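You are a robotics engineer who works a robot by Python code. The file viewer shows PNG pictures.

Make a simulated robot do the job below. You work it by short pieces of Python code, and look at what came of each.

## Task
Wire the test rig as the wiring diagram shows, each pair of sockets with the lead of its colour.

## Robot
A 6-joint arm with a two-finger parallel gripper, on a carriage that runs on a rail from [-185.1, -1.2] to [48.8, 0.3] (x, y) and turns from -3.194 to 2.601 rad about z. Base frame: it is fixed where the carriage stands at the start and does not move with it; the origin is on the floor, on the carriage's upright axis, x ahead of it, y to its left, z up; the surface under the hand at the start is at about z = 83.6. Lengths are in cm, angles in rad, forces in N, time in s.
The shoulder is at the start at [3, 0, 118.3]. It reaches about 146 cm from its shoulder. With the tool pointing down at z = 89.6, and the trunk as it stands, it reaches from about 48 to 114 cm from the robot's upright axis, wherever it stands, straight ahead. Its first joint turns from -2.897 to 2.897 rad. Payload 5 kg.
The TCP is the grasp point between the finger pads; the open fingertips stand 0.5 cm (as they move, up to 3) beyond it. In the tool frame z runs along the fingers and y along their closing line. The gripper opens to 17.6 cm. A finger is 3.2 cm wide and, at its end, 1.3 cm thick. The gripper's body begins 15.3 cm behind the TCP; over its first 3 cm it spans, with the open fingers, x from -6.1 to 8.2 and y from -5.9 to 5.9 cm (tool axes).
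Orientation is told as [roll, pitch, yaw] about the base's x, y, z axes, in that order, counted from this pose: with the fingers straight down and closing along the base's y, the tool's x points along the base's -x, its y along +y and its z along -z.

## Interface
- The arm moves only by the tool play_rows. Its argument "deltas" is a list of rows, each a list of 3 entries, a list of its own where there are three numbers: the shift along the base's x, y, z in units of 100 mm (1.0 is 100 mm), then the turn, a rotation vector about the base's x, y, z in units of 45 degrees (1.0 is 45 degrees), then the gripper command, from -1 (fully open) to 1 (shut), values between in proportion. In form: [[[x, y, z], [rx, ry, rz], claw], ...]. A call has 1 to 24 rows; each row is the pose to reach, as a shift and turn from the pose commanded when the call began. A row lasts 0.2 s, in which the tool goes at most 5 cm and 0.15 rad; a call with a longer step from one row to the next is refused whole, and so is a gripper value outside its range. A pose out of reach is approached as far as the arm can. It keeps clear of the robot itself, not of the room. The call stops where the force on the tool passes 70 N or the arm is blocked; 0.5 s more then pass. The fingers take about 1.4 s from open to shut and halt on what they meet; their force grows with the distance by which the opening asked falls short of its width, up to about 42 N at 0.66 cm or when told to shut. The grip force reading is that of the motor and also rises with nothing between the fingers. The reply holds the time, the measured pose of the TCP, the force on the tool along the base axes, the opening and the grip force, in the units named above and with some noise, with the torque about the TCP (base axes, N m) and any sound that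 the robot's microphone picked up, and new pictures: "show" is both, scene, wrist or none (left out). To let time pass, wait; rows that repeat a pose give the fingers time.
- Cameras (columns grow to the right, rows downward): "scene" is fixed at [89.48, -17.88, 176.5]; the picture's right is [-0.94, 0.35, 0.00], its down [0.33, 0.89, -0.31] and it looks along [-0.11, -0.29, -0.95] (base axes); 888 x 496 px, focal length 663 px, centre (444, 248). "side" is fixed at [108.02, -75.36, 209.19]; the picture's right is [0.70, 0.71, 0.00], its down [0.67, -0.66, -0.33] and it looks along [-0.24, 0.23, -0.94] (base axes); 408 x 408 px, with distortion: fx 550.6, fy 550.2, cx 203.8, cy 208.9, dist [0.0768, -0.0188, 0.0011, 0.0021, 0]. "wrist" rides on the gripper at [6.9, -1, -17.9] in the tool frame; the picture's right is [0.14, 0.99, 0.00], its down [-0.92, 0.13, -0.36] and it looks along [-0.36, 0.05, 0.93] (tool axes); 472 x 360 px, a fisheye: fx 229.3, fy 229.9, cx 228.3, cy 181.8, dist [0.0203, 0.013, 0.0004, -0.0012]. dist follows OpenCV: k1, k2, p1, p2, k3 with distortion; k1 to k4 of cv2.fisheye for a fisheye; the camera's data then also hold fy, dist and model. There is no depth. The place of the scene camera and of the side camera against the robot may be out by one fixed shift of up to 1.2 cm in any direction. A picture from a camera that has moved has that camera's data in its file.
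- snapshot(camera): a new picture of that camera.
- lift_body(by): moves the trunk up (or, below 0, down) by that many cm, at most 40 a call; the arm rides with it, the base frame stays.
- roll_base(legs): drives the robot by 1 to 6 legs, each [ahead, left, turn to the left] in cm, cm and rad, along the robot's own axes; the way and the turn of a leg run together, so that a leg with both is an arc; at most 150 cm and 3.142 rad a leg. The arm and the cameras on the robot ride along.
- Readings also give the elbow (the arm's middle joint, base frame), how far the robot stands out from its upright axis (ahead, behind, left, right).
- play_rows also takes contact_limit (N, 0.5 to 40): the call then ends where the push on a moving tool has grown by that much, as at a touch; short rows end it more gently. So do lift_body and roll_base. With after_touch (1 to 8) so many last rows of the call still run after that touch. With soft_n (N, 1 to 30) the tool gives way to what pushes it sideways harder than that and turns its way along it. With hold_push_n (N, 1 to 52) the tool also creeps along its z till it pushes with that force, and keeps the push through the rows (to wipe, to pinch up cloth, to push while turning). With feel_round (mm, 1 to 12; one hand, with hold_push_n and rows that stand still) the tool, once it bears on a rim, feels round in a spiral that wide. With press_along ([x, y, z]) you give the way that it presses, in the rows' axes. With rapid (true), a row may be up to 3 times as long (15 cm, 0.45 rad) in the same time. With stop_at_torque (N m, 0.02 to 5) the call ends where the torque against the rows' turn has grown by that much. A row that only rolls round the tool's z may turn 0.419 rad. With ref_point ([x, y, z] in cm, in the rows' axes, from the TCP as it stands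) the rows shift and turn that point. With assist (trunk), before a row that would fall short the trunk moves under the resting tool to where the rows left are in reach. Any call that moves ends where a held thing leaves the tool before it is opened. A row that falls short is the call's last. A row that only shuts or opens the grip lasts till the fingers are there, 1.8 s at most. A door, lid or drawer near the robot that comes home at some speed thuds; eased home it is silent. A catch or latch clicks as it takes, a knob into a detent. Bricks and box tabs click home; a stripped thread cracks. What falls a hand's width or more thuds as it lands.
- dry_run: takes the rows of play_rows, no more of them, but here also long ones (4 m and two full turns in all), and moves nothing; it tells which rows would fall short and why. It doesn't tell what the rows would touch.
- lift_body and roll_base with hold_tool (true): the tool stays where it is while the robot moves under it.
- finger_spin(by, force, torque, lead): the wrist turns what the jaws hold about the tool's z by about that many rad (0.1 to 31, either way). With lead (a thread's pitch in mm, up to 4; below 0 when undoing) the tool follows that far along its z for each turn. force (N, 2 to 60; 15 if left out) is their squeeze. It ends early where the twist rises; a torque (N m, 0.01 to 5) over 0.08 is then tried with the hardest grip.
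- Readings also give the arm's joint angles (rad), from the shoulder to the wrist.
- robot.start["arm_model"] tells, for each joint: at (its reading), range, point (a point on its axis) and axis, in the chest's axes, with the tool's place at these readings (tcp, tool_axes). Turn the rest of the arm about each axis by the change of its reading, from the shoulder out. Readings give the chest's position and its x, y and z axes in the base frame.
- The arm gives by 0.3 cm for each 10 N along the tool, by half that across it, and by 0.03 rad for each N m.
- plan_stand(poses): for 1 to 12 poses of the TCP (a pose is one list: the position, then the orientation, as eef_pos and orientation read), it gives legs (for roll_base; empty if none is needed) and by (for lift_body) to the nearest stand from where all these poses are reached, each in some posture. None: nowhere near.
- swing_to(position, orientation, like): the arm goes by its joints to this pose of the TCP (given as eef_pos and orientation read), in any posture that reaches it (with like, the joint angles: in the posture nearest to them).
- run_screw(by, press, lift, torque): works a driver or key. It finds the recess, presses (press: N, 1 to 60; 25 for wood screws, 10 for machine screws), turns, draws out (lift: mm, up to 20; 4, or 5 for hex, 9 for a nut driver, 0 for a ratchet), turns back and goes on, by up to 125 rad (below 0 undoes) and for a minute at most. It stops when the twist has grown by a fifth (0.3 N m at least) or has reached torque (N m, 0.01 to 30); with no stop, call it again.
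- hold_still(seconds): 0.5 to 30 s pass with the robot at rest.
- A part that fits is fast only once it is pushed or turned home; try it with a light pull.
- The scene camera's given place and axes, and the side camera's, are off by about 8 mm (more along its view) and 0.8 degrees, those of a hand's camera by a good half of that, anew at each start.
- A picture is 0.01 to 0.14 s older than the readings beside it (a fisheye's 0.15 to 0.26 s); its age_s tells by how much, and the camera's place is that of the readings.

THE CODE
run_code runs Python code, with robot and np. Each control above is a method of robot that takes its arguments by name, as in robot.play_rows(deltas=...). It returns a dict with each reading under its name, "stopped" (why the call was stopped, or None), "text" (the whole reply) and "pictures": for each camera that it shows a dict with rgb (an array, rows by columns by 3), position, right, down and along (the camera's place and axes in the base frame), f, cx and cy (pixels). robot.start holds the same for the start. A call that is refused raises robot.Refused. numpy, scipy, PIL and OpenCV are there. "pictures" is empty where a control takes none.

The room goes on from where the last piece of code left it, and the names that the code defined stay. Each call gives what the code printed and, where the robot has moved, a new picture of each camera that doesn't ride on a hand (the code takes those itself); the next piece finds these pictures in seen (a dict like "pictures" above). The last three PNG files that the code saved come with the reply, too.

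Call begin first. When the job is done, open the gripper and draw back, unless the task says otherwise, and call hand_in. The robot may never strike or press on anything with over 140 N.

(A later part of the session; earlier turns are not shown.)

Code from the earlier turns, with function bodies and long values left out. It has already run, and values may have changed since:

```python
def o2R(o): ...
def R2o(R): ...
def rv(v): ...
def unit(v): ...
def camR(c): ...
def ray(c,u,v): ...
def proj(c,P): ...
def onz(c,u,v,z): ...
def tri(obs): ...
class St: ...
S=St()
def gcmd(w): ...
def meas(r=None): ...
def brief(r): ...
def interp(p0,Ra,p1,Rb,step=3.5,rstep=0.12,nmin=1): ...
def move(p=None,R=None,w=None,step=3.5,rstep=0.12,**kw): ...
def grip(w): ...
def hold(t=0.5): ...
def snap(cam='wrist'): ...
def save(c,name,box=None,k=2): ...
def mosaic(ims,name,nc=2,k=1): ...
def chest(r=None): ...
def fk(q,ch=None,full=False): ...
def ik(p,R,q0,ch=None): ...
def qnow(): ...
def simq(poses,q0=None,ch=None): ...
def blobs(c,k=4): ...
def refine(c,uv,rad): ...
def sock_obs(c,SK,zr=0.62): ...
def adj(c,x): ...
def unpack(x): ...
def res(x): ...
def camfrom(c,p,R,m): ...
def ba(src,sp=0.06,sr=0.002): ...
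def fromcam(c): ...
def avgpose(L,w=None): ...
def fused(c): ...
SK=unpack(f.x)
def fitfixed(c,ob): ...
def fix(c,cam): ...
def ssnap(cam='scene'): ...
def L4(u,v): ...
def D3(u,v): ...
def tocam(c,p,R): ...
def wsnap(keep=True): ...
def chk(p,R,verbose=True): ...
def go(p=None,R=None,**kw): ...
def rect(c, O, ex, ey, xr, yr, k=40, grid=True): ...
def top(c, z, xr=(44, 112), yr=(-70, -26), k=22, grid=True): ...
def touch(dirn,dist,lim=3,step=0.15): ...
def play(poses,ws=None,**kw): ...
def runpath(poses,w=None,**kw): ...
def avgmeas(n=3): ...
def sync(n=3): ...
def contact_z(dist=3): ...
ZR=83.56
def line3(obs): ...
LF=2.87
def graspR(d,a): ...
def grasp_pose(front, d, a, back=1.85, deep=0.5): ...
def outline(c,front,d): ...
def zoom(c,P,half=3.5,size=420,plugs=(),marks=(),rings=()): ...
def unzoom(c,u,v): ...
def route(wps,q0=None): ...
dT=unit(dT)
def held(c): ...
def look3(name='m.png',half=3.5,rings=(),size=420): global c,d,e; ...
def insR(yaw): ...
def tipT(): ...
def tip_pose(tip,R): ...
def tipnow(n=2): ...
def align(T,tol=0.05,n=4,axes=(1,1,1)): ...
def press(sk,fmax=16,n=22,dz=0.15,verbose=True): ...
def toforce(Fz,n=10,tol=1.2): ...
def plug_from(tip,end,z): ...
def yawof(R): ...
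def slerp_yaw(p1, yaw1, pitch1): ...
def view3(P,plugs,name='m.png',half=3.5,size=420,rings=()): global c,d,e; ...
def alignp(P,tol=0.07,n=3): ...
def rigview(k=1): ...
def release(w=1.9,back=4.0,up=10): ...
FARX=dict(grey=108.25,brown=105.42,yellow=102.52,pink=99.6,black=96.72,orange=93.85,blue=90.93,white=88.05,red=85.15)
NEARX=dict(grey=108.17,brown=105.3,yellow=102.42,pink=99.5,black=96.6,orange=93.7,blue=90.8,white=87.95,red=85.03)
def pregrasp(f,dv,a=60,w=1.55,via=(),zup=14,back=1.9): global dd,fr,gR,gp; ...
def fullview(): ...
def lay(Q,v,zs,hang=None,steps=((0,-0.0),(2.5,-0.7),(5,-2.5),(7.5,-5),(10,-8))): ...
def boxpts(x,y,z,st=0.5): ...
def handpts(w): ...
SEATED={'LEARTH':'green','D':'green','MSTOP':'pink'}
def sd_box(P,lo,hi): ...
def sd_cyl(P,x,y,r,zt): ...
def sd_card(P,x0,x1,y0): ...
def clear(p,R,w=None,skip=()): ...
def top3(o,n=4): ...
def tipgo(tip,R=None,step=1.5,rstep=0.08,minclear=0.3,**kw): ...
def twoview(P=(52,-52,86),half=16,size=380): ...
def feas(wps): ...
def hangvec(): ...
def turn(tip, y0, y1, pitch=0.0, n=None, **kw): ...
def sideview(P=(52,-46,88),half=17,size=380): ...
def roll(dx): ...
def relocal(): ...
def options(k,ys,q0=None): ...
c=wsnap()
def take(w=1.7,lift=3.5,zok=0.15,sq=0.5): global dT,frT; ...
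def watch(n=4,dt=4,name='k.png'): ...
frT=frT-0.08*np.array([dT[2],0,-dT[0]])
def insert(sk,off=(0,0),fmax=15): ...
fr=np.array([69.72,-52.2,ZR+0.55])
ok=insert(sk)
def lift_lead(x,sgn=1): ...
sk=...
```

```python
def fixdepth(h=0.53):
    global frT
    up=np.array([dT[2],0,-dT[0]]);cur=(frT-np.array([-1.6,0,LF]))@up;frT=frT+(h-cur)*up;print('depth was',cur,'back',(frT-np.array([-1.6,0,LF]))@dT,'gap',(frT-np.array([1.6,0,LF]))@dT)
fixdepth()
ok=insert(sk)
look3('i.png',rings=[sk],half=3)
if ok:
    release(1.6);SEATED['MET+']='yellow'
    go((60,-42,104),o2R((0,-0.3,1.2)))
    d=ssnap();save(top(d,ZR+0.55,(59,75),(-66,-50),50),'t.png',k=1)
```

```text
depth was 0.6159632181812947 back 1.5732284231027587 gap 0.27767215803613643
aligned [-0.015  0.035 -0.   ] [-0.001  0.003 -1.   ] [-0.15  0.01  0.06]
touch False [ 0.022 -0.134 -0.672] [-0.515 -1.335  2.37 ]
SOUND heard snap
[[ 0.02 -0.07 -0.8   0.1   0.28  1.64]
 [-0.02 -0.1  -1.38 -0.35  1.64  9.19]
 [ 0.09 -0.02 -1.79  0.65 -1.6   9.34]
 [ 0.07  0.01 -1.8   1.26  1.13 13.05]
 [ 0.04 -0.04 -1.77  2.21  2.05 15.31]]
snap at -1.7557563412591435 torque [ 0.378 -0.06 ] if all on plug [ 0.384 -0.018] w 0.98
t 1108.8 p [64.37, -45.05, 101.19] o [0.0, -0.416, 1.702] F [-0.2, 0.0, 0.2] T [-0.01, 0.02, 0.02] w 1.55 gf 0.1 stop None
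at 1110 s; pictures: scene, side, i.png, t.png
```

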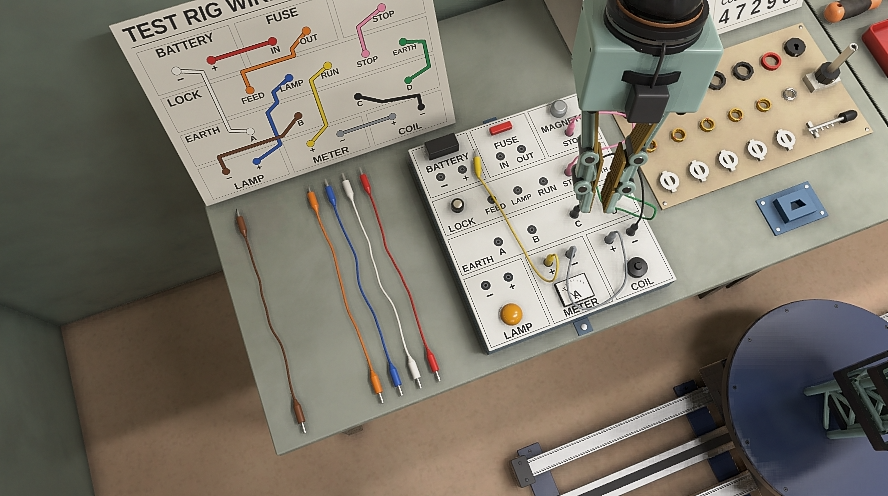

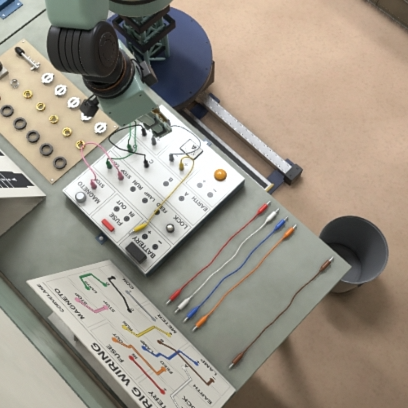

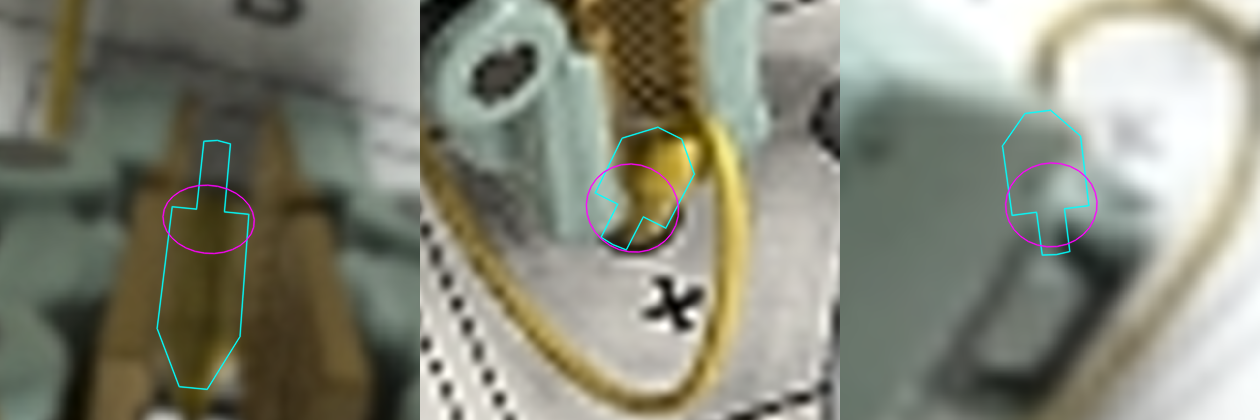

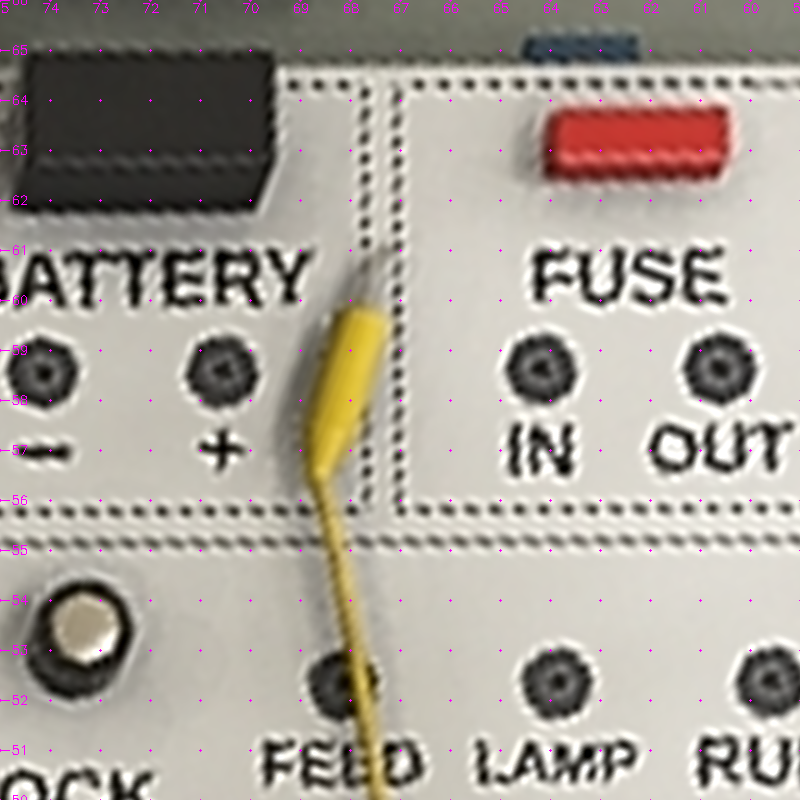

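```python
fr=np.array([67.68,-59.68,ZR+0.55]);dd=unit([67.68-68.65,-59.68+56.45,0])
for a,b in [(60,1.85),(62,1.75),(64,1.65)]:print(top3(clear(*grasp_pose(fr,dd,np.radians(a),b),1.6)))
pregrasp(fr,dd,a=62,back=1.75,w=1.6,via=[((66,-52,103),o2R((0,0.3,1.3)))])
```

```text
[('rig', 0.04), ('lock', 0.49), ('battery', 2.35), ('lamp', 4.11)]
[('rig', 0.04), ('lock', 0.38), ('battery', 2.37), ('lamp', 3.49)]
[('rig', 0.04), ('lock', 0.18), ('battery', 2.39), ('lamp', 2.78)]
[0.    1.082 1.279] [ 0.363  1.078  1.734 -1.468  1.087 -0.373] 0.7066300000000001 0.19623994179869908
at 1119 s; pictures: scene, side, m.png
```

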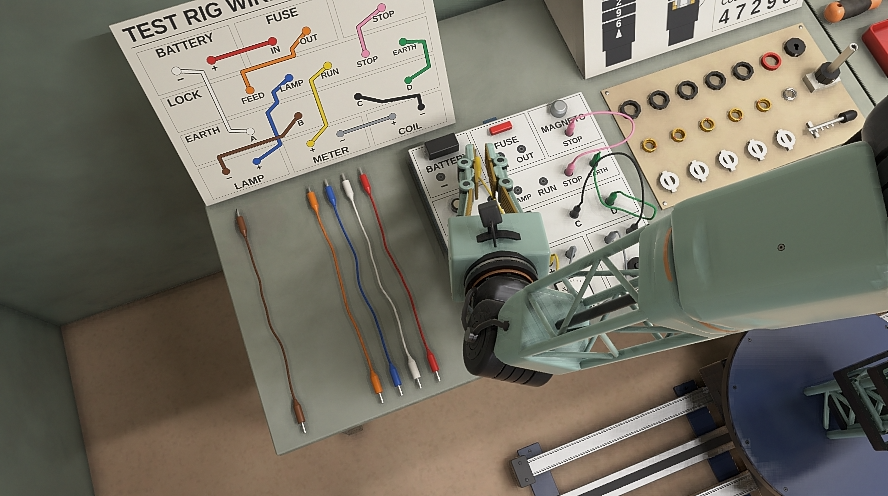

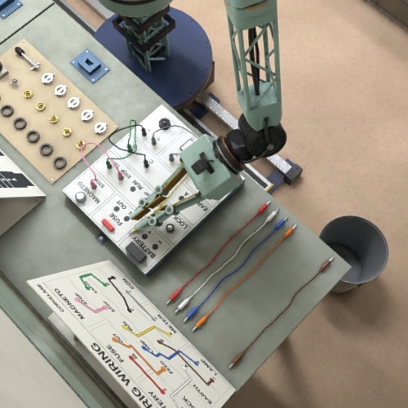

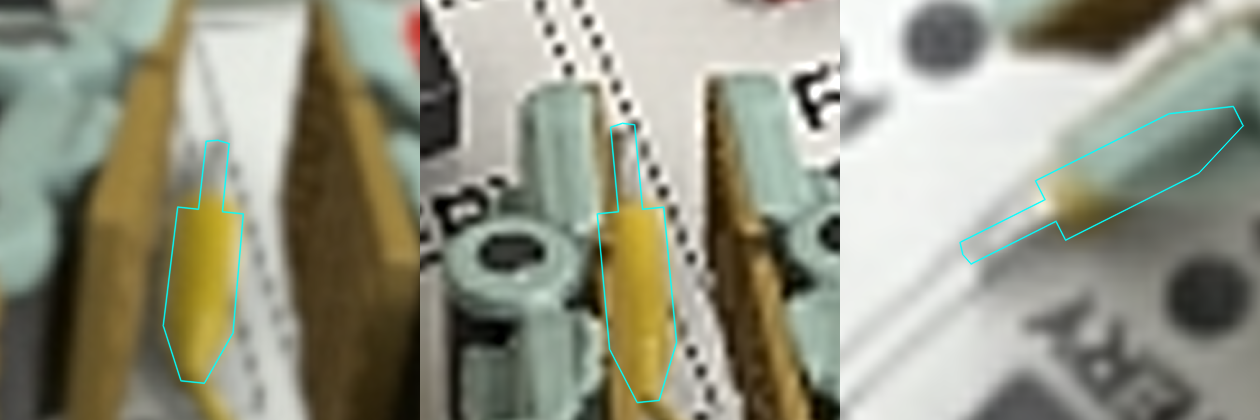

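```python
if take(1.6,lift=2):
    watch(2,3);fixdepth();ims=[]
    sk=SK['RUN'];V=lambda:twoview((58,-46,87),16,330)
    tipgo((66,-52,97),insR(1.5),contact_limit=3)
    tipgo((58,-43,103.5),contact_limit=3);ims.append(V())
    tipgo((47.5,-44,97.5),contact_limit=3);ims.append(V())
    tipgo((51,-52,97),contact_limit=3);ims.append(V())
    tipgo(sk+[0,0,8],contact_limit=3);ims.append(V())
    tipgo(sk+[0,0,1.5],step=0.8,contact_limit=3);ims.append(V())
    mosaic(ims,'d.png',5,1)
    look3(rings=[sk],half=4);print(top3(clear(*tip_pose(sk-[0,0,1.6],S.R),1.7)))
```

```text
touch True [ 0.001 -0.197  0.006] along 0.18844694299925457 [0.19 0.   0.32]
t 1131.8 p [68.73, -56.49, 86.51] o [-0.012, 1.081, 1.273] F [-0.8, 0.4, 1.0] T [0.01, 0.02, -0.05] w 1.03 gf 27.0 stop None mean force: [0.08, -0.47, 0.07]
[-0.43   0.     4.017] [0.47  0.    0.883] [ 0.01   0.045 -0.065]
t 1135.9 p [68.57, -56.34, 88.31] o [-0.011, 1.08, 1.274] F [-0.1, -0.3, 1.1] T [0.01, -0.04, 0.03] w 1.03 gf 26.5 stop None
1.03 26.2 | 1.03 26.7 | depth was 0.49431881994976407 back 1.5617213104470957 gap 0.0588642543131706
[('rig', 0.04), ('LSTOP', 1.01), ('MSTOP', 3.44), ('LEARTH', 4.74)]
at 1170 s; pictures: scene, side, k.png, d.png, m.png
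```

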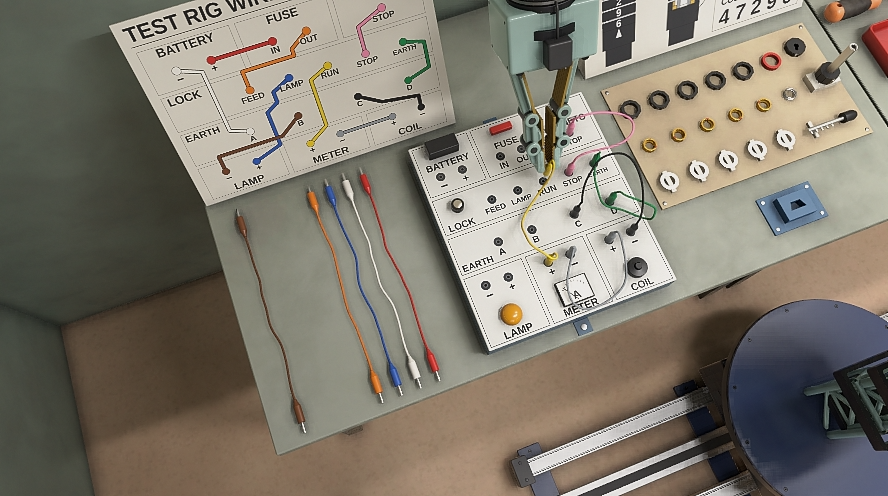

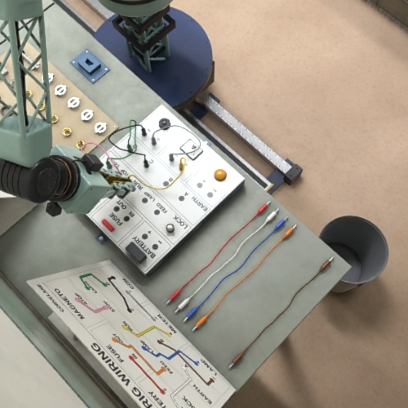

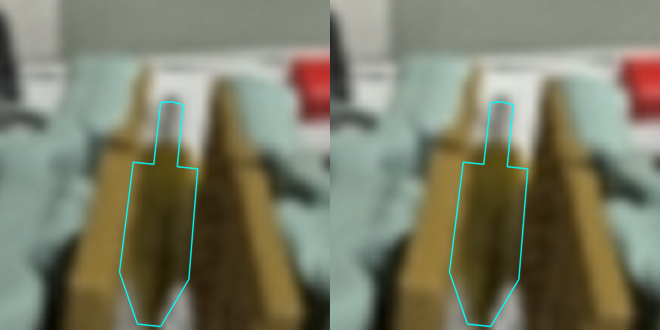

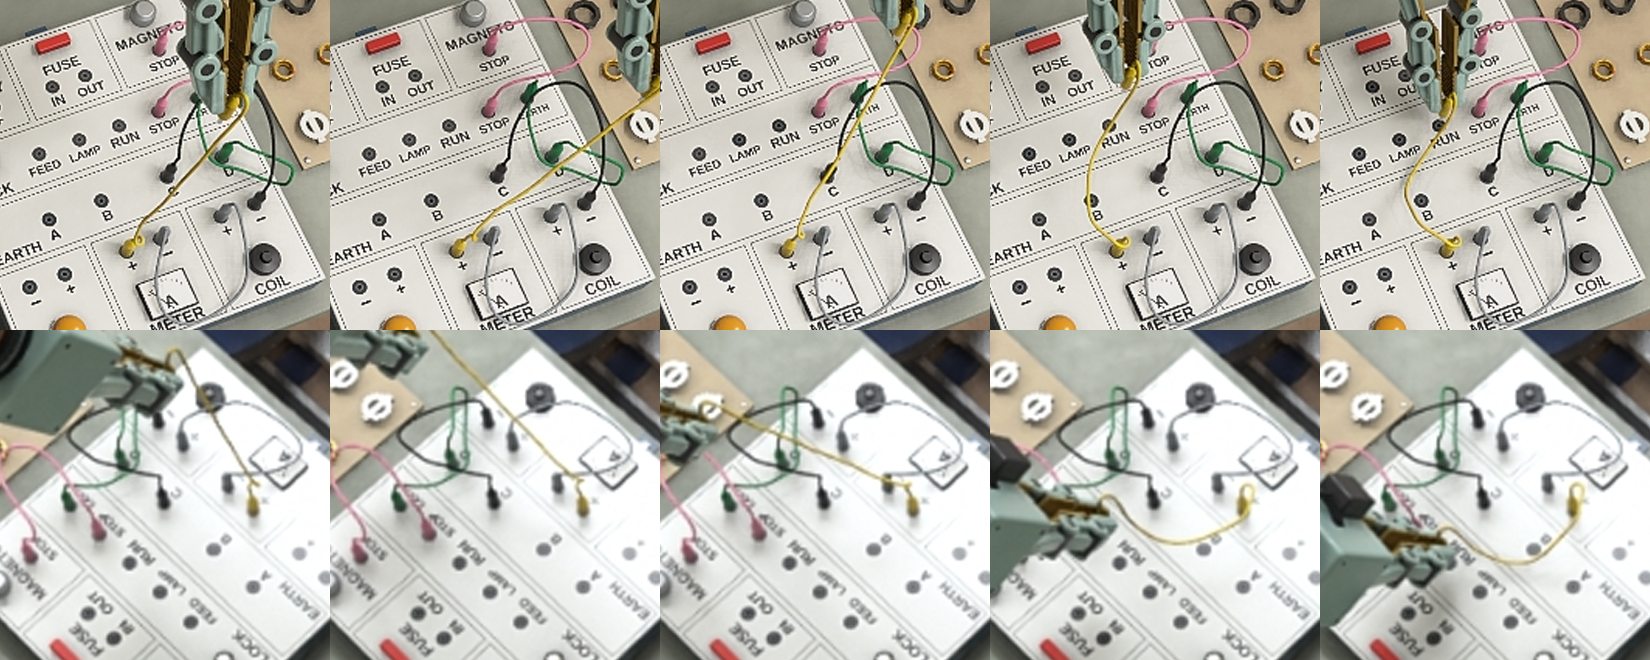

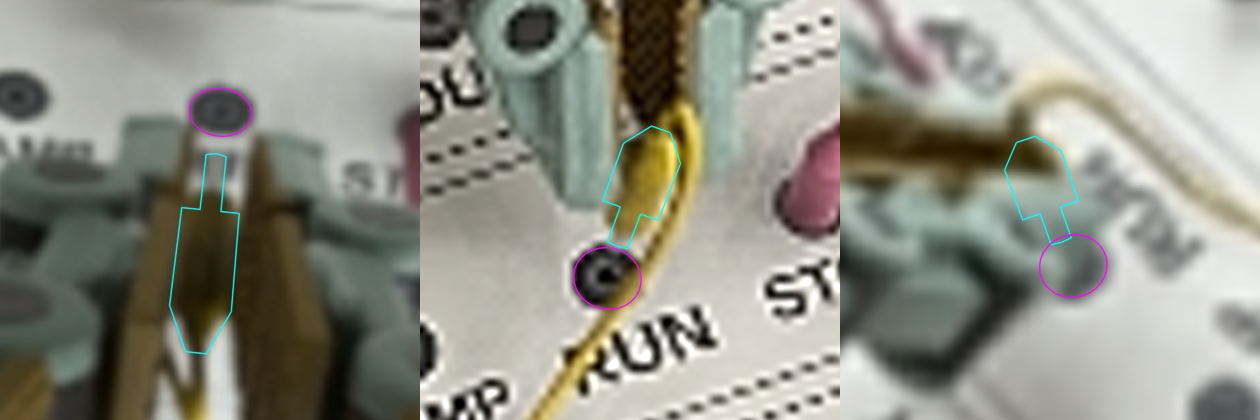

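```python
ims=[];V=lambda:sideview((58,-46,88),16,380)
tipgo((59.4,-51,96),contact_limit=3)
turn((60,-46,101),1.5,-2.6,contact_limit=3)
tipgo((58,-44,102.5),insR(-2.6),contact_limit=3);ims.append(V())
tipgo((47.5,-45,97.5),contact_limit=3);ims.append(V())
tipgo((51,-52,97),contact_limit=3);ims.append(V())
tipgo(sk+[0,0,8],contact_limit=3);ims.append(V())
tipgo(sk+[0,0,1.5],step=0.8,contact_limit=3);ims.append(V())
mosaic(ims,'d.png',5,1)
look3(rings=[sk],half=4);print(top3(clear(*tip_pose(sk-[0,0,1.6],S.R),1.7)));save(c,'w.png',k=1.6)
```

```text
[('rig', 0.04), ('LSTOP', 2.6), ('C', 3.0), ('MET-', 6.54)]
at 1209 s; pictures: scene, side, d.png, m.png, w.png
```

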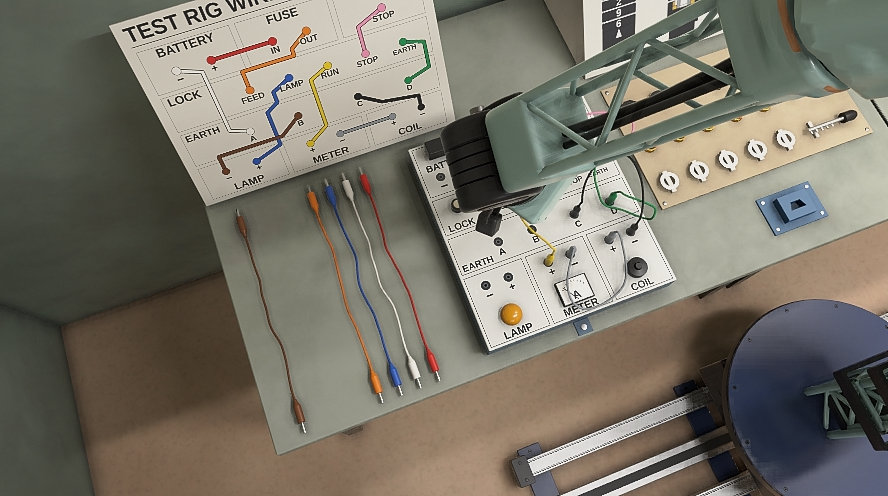

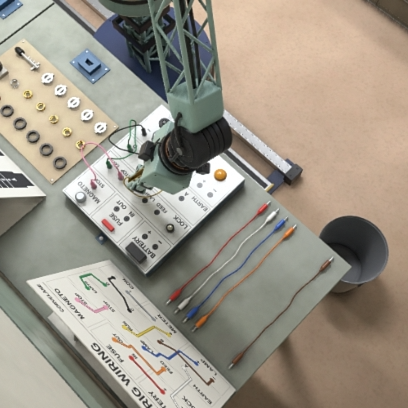

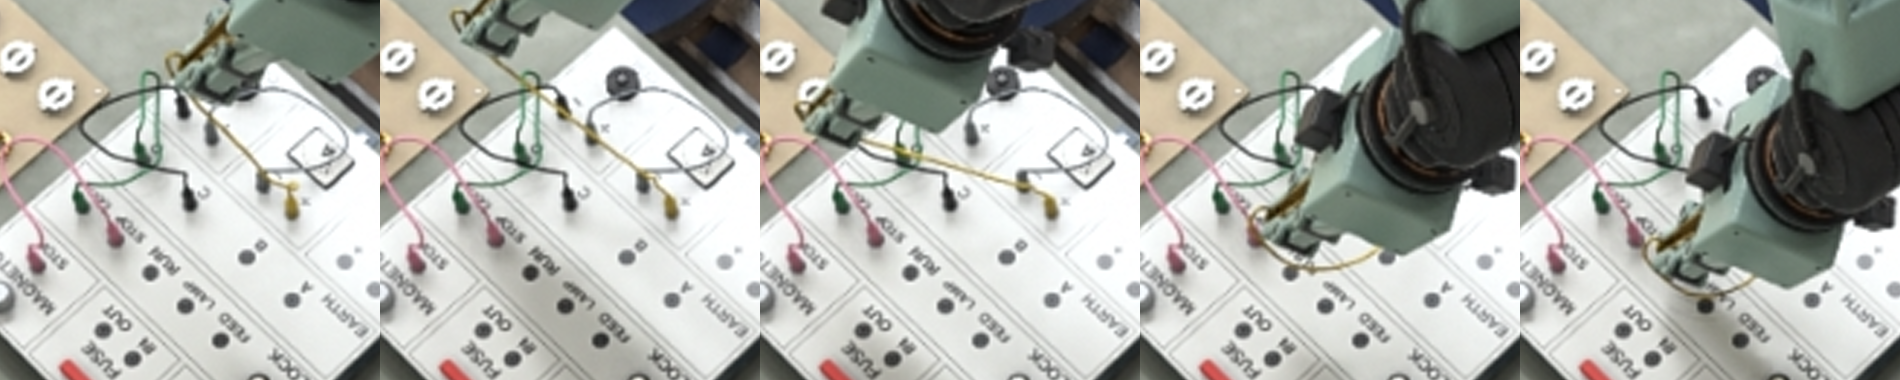

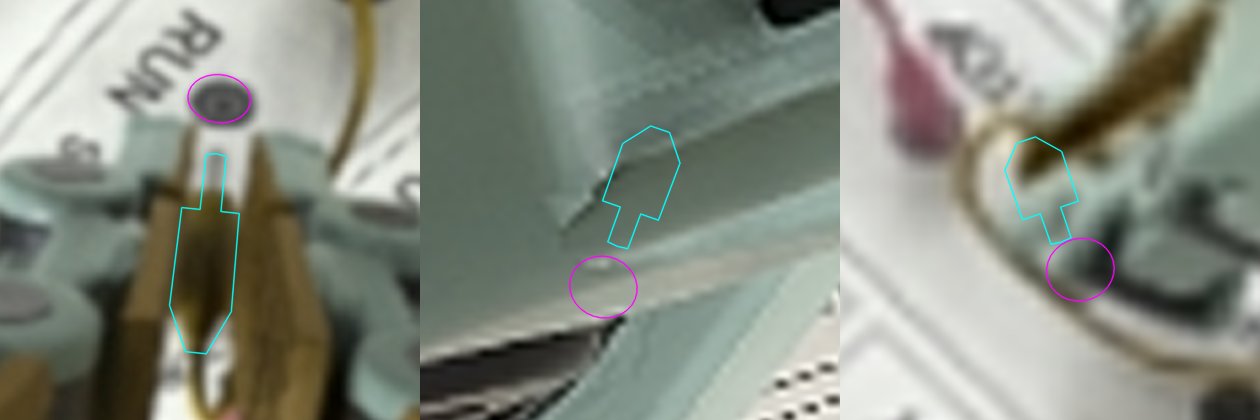

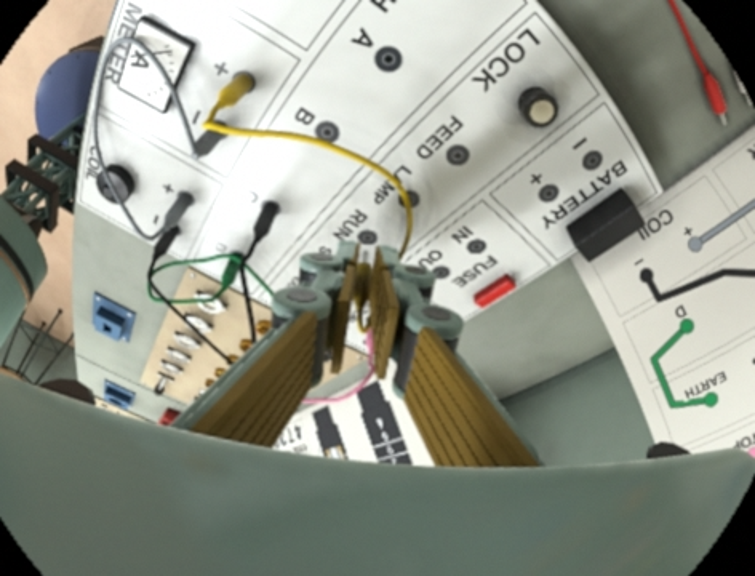

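```python
ims=[];A_=SK['MET+']
tipgo((59.4,-51,96),contact_limit=3)
for th in [-120,-180,-240,-300,-360,-410]:
    tipgo(A_+[8*np.cos(np.radians(th)),8*np.sin(np.radians(th)),18],insR(-2.9),contact_limit=3)
    if th in(-300,-410):ims.append(V())
tipgo((63,-51,96),contact_limit=3);ims.append(V())
tipgo(sk+[0,0,7],contact_limit=3);ims.append(V())
tipgo(sk+[0,0,1.5],step=0.8,contact_limit=3);ims.append(V())
mosaic(ims,'d.png',5,1)
look3(rings=[sk],half=4);print(top3(clear(*tip_pose(sk-[0,0,1.6],S.R),1.7)));save(c,'w.png',k=1.6)
```

```text
[('rig', 0.04), ('LSTOP', 3.09), ('C', 3.56), ('LEARTH', 7.26)]
at 1245 s; pictures: scene, side, d.png, m.png, w.png
```

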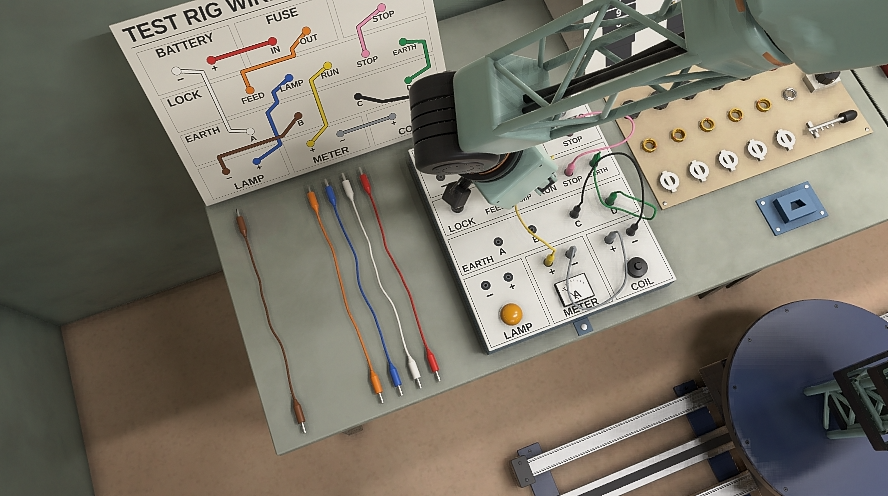

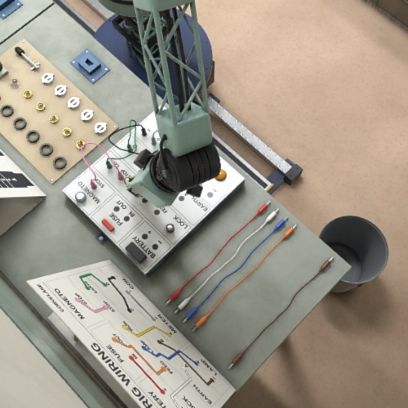

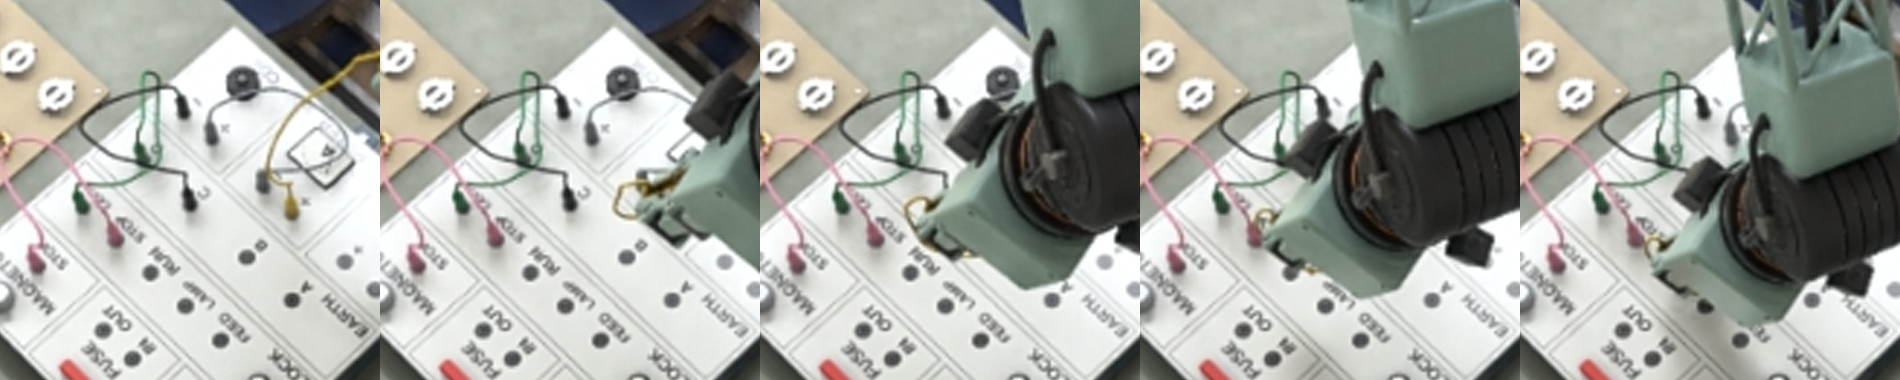

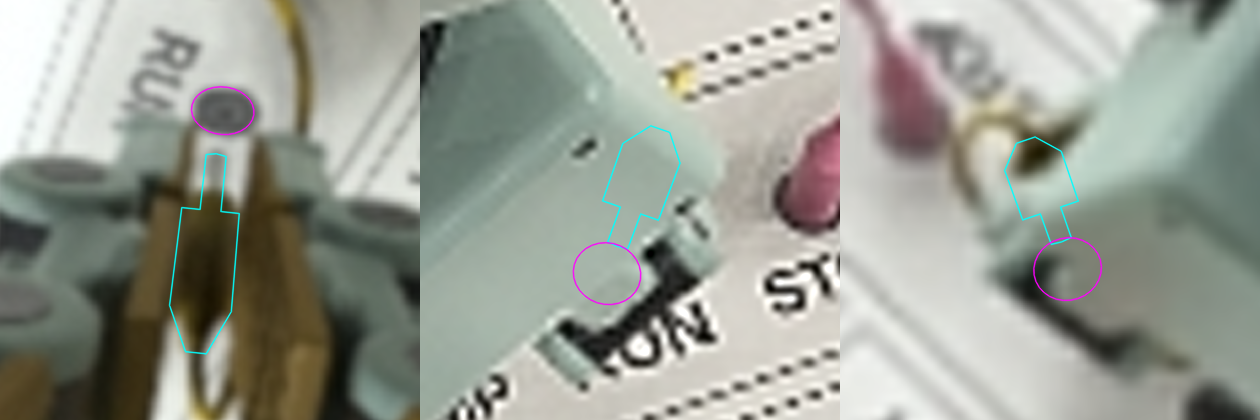

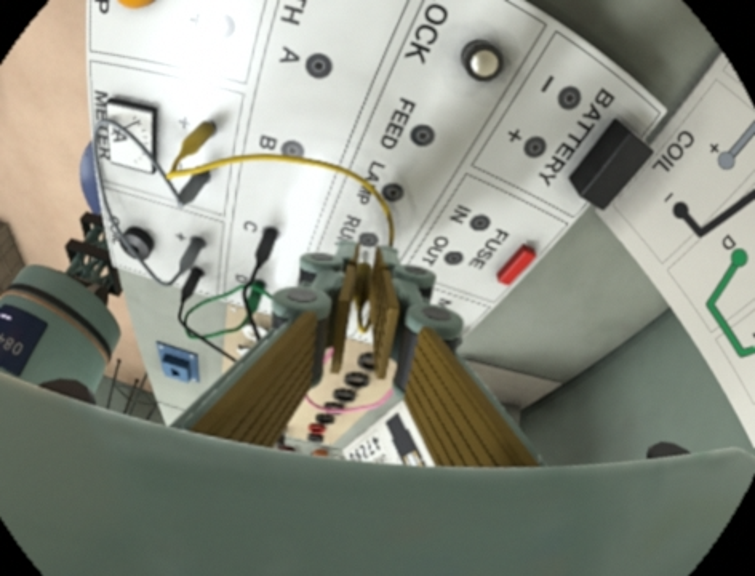

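```python
ims=[];V=lambda:sideview((66,-46,88),20,380)
for t in [(60,-51,98),(58,-38,100),(70,-32,98),(82,-37,89)]: tipgo(t,contact_limit=3)
ims.append(V())
for t in [(82,-46,87),(77,-52,88),(69,-55,87),(63,-54,86)]: tipgo(t,step=1,contact_limit=3);ims.append(V())
tipgo(sk+[0,0,1.5],step=0.8,contact_limit=3)
mosaic(ims,'d.png',5,1)
look3(rings=[sk],half=4);save(c,'w.png',k=1.6)
```

```text
at 1287 s; pictures: scene, side, d.png, m.png, w.png
```

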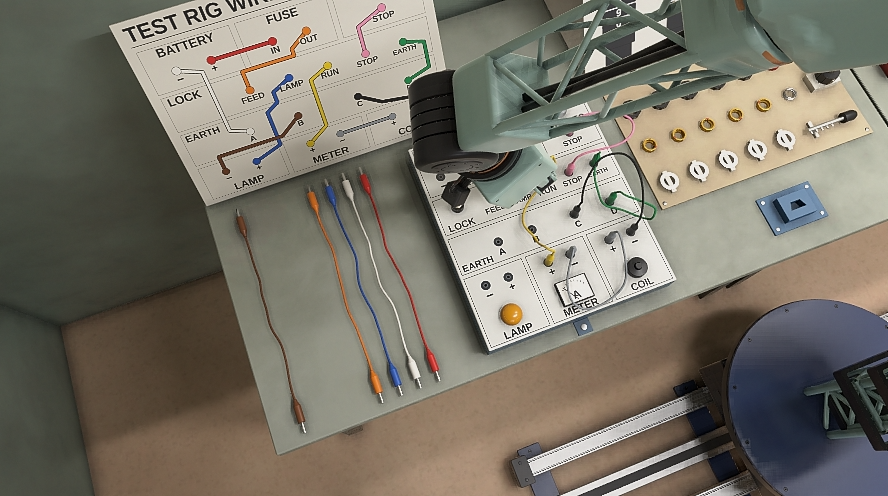

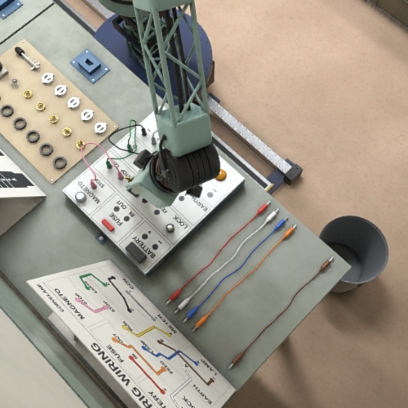

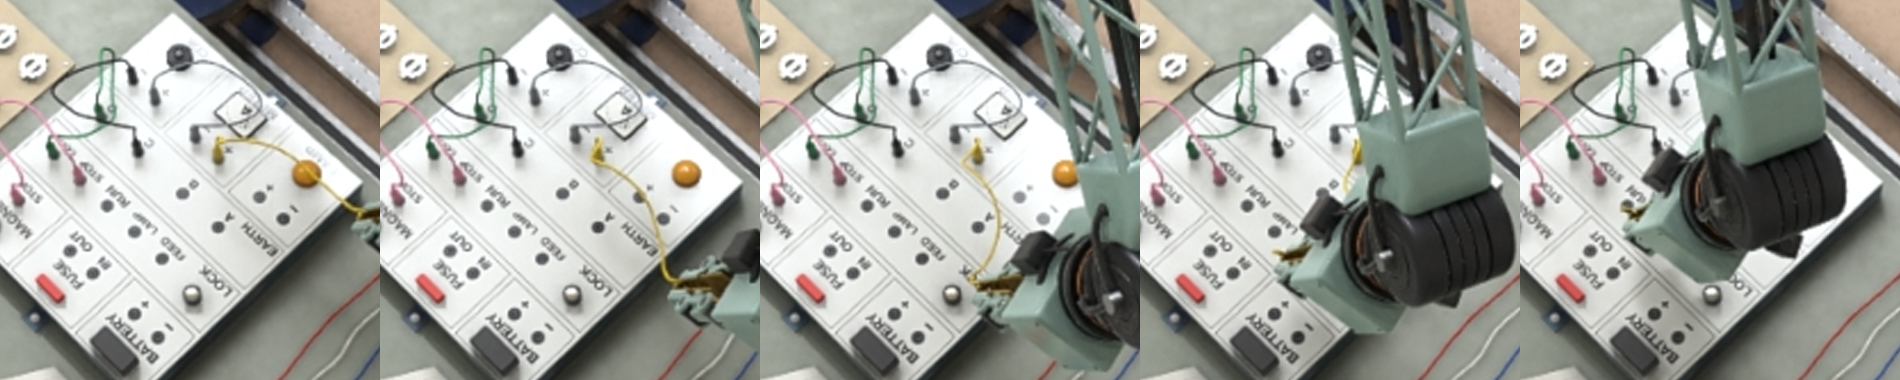

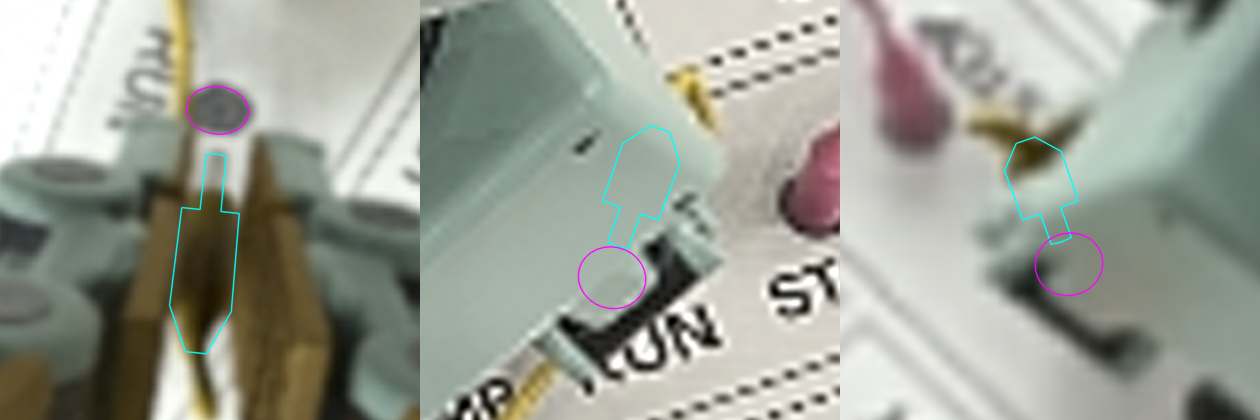

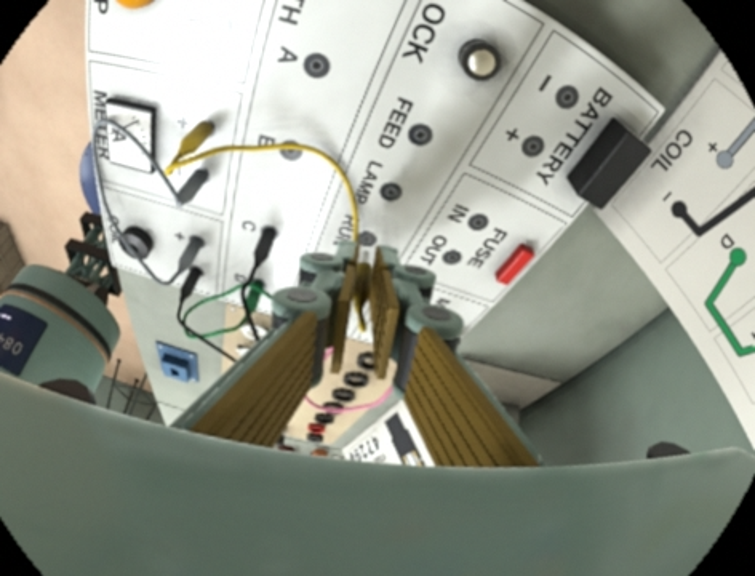

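```python
ims=[];V=lambda:twoview((58,-46,87),16,330)
tipgo((60,-51,96),contact_limit=3)
turn((60,-46,101.5),-2.9,1.3,contact_limit=3)
tipgo((56,-44,101),insR(1.3),contact_limit=3);ims.append(V())
tipgo((52,-42,94),contact_limit=3);ims.append(V())
tipgo((53,-42,90),step=1,contact_limit=3);ims.append(V())
tipgo((55,-46,93),step=1,contact_limit=3);tipgo((58.5,-51,91),step=1,contact_limit=3);ims.append(V())
tipgo(sk+[0,0,1.5],insR(1.55),step=0.8,contact_limit=3);ims.append(V())
mosaic(ims,'d.png',5,1)
look3(rings=[sk],half=4)
```

```text
at 1324 s; pictures: scene, side, d.png, m.png
```

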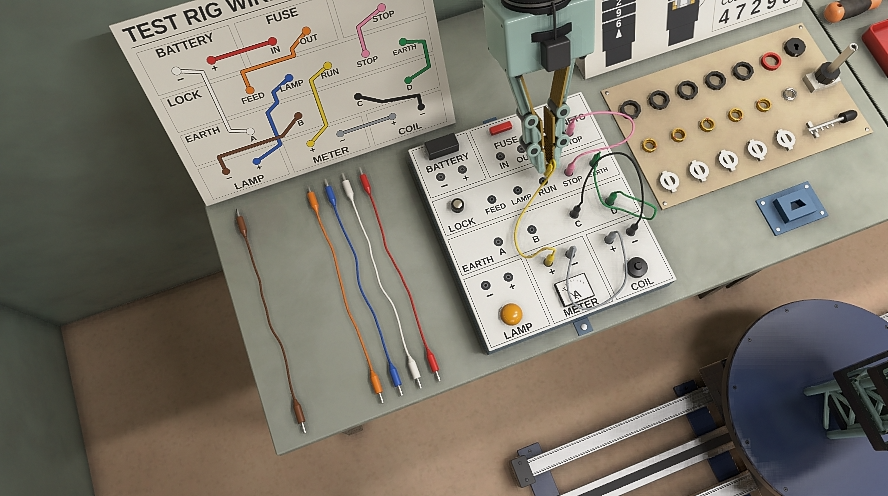

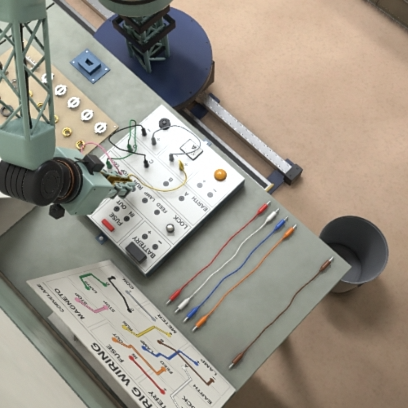

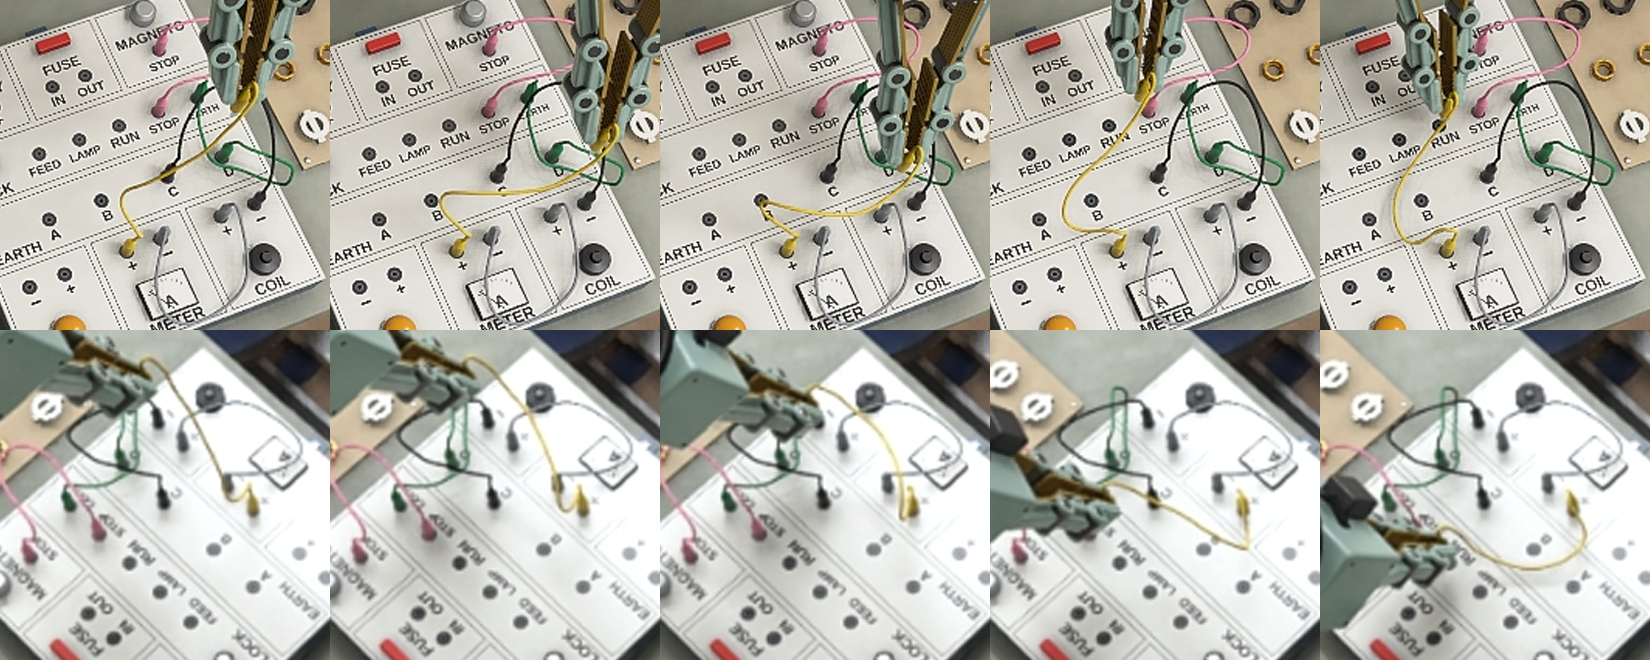

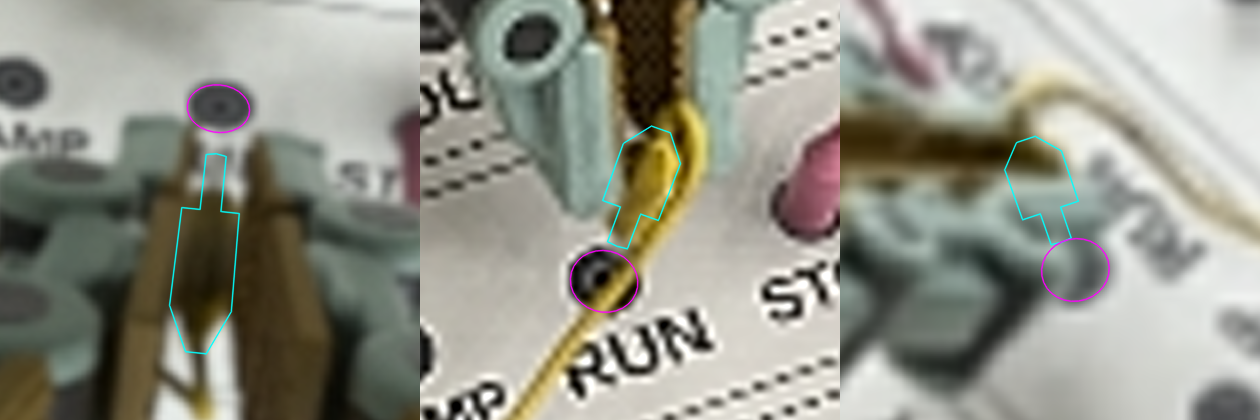

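```python
ok=insert(sk)
look3('i.png',rings=[sk],half=3)
if ok:
    release(1.7);SEATED['RUN']='yellow'
    go((66,-48,102),o2R((0,0,0.3)));grip(7);c=wsnap();save(c,'w.png',(110,20,390,240),3.5)
```

```text
aligned [-0.059  0.022 -0.   ] [ 0.004 -0.002 -1.   ] [ 0.085 -0.005  0.115]
touch True [0.05  0.194 0.067] [-0.02  -0.345  1.21 ]
SOUND heard snap
[[ 0.13 -0.07  0.02 -0.2  -0.63 -0.03]
 [ 0.01 -0.13 -1.29 -0.06  0.84  7.04]
 [ 0.11 -0.04 -1.49 -0.8  -1.71  7.98]
 [ 0.1  -0.01 -1.5  -0.27  0.48 12.63]
 [ 0.09 -0.04 -1.48 -0.22  1.6  18.15]]
snap at -1.2982760754296407 torque [ 0.388 -0.048] if all on plug [ 0.455 -0.008] w 0.98
t 1365.7 p [59.15, -57.85, 101.13] o [-0.006, -0.486, 1.552] F [-0.3, 0.1, -0.2] T [-0.04, 0.03, -0.01] w 1.69 gf 0.2 stop None
at 1370 s; pictures: scene, side, i.png, w.png
```

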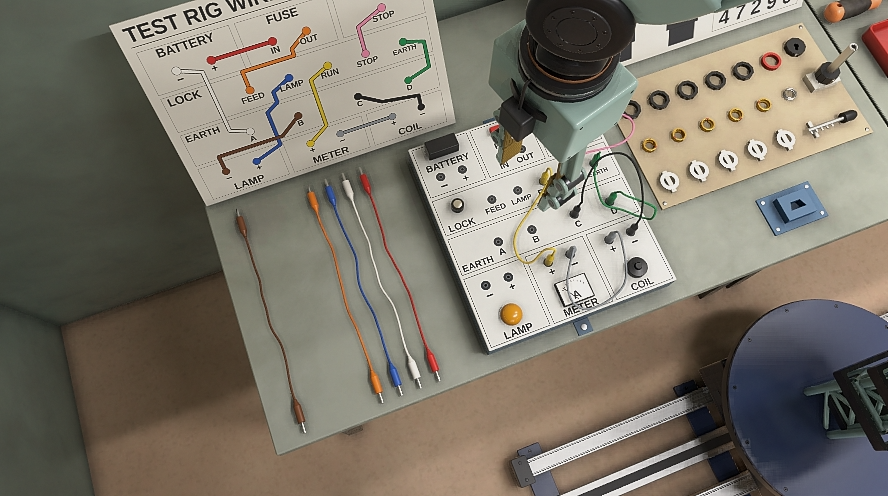

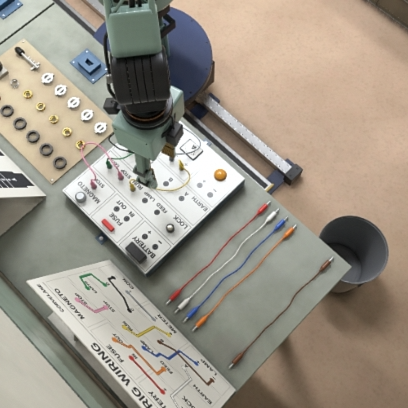

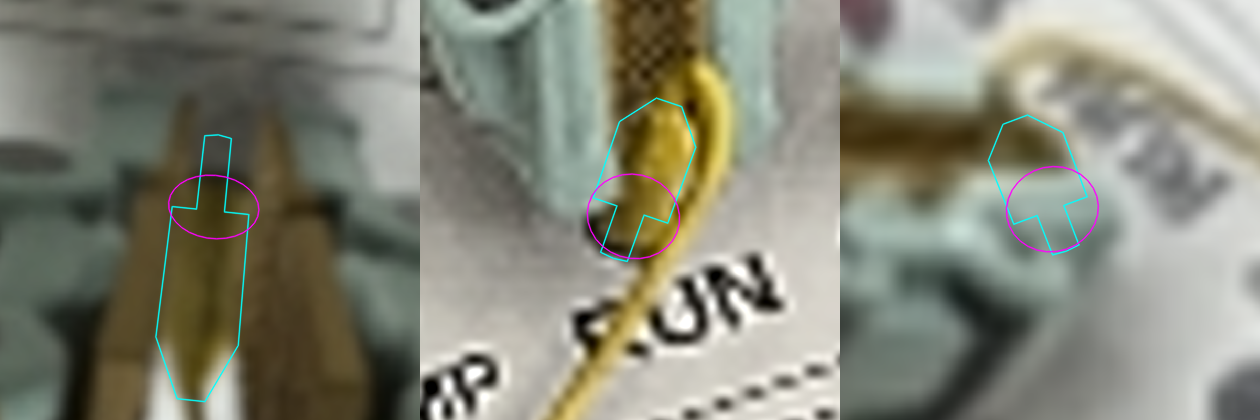

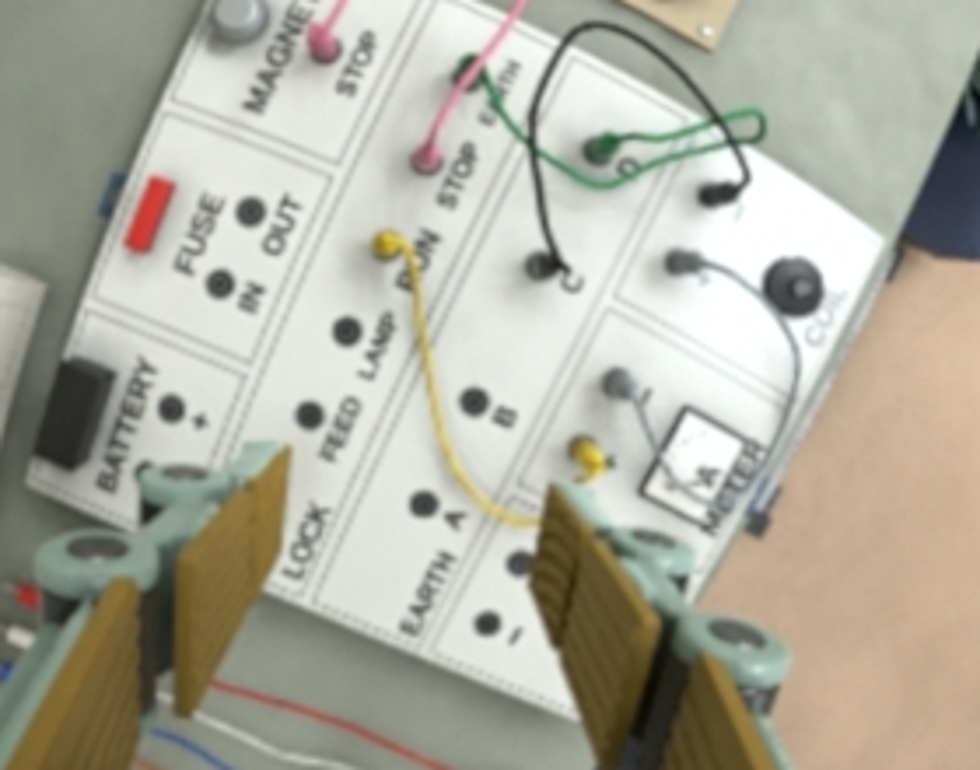

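```python
fr=np.array([NEARX['red'],-31.38,80.55]);dd=unit([-0.003,1,0])
for a,b in [(60,1.85),(64,1.65)]:print(top3(clear(*grasp_pose(fr,dd,np.radians(a),b),1.6)))
pregrasp(fr,dd,a=63,back=1.72,w=1.6,via=[((74,-42,104),o2R((0,0,-0.8))),((82,-36,103),o2R((0,0.3,-1.57)))])
```

```text
[('rig_body', 3.82), ('rig', 4.13), ('lock', 4.89), ('table_body', 5.49)]
[('rig_body', 2.84), ('rig', 4.07), ('table_body', 4.19), ('lock', 4.65)]
[ 0.     1.1   -1.568] [0.667 1.41  0.847 0.781 1.713 0.658] 0.23913357034295268 0.12209229575948277
at 1383 s; pictures: scene, side, m.png
```

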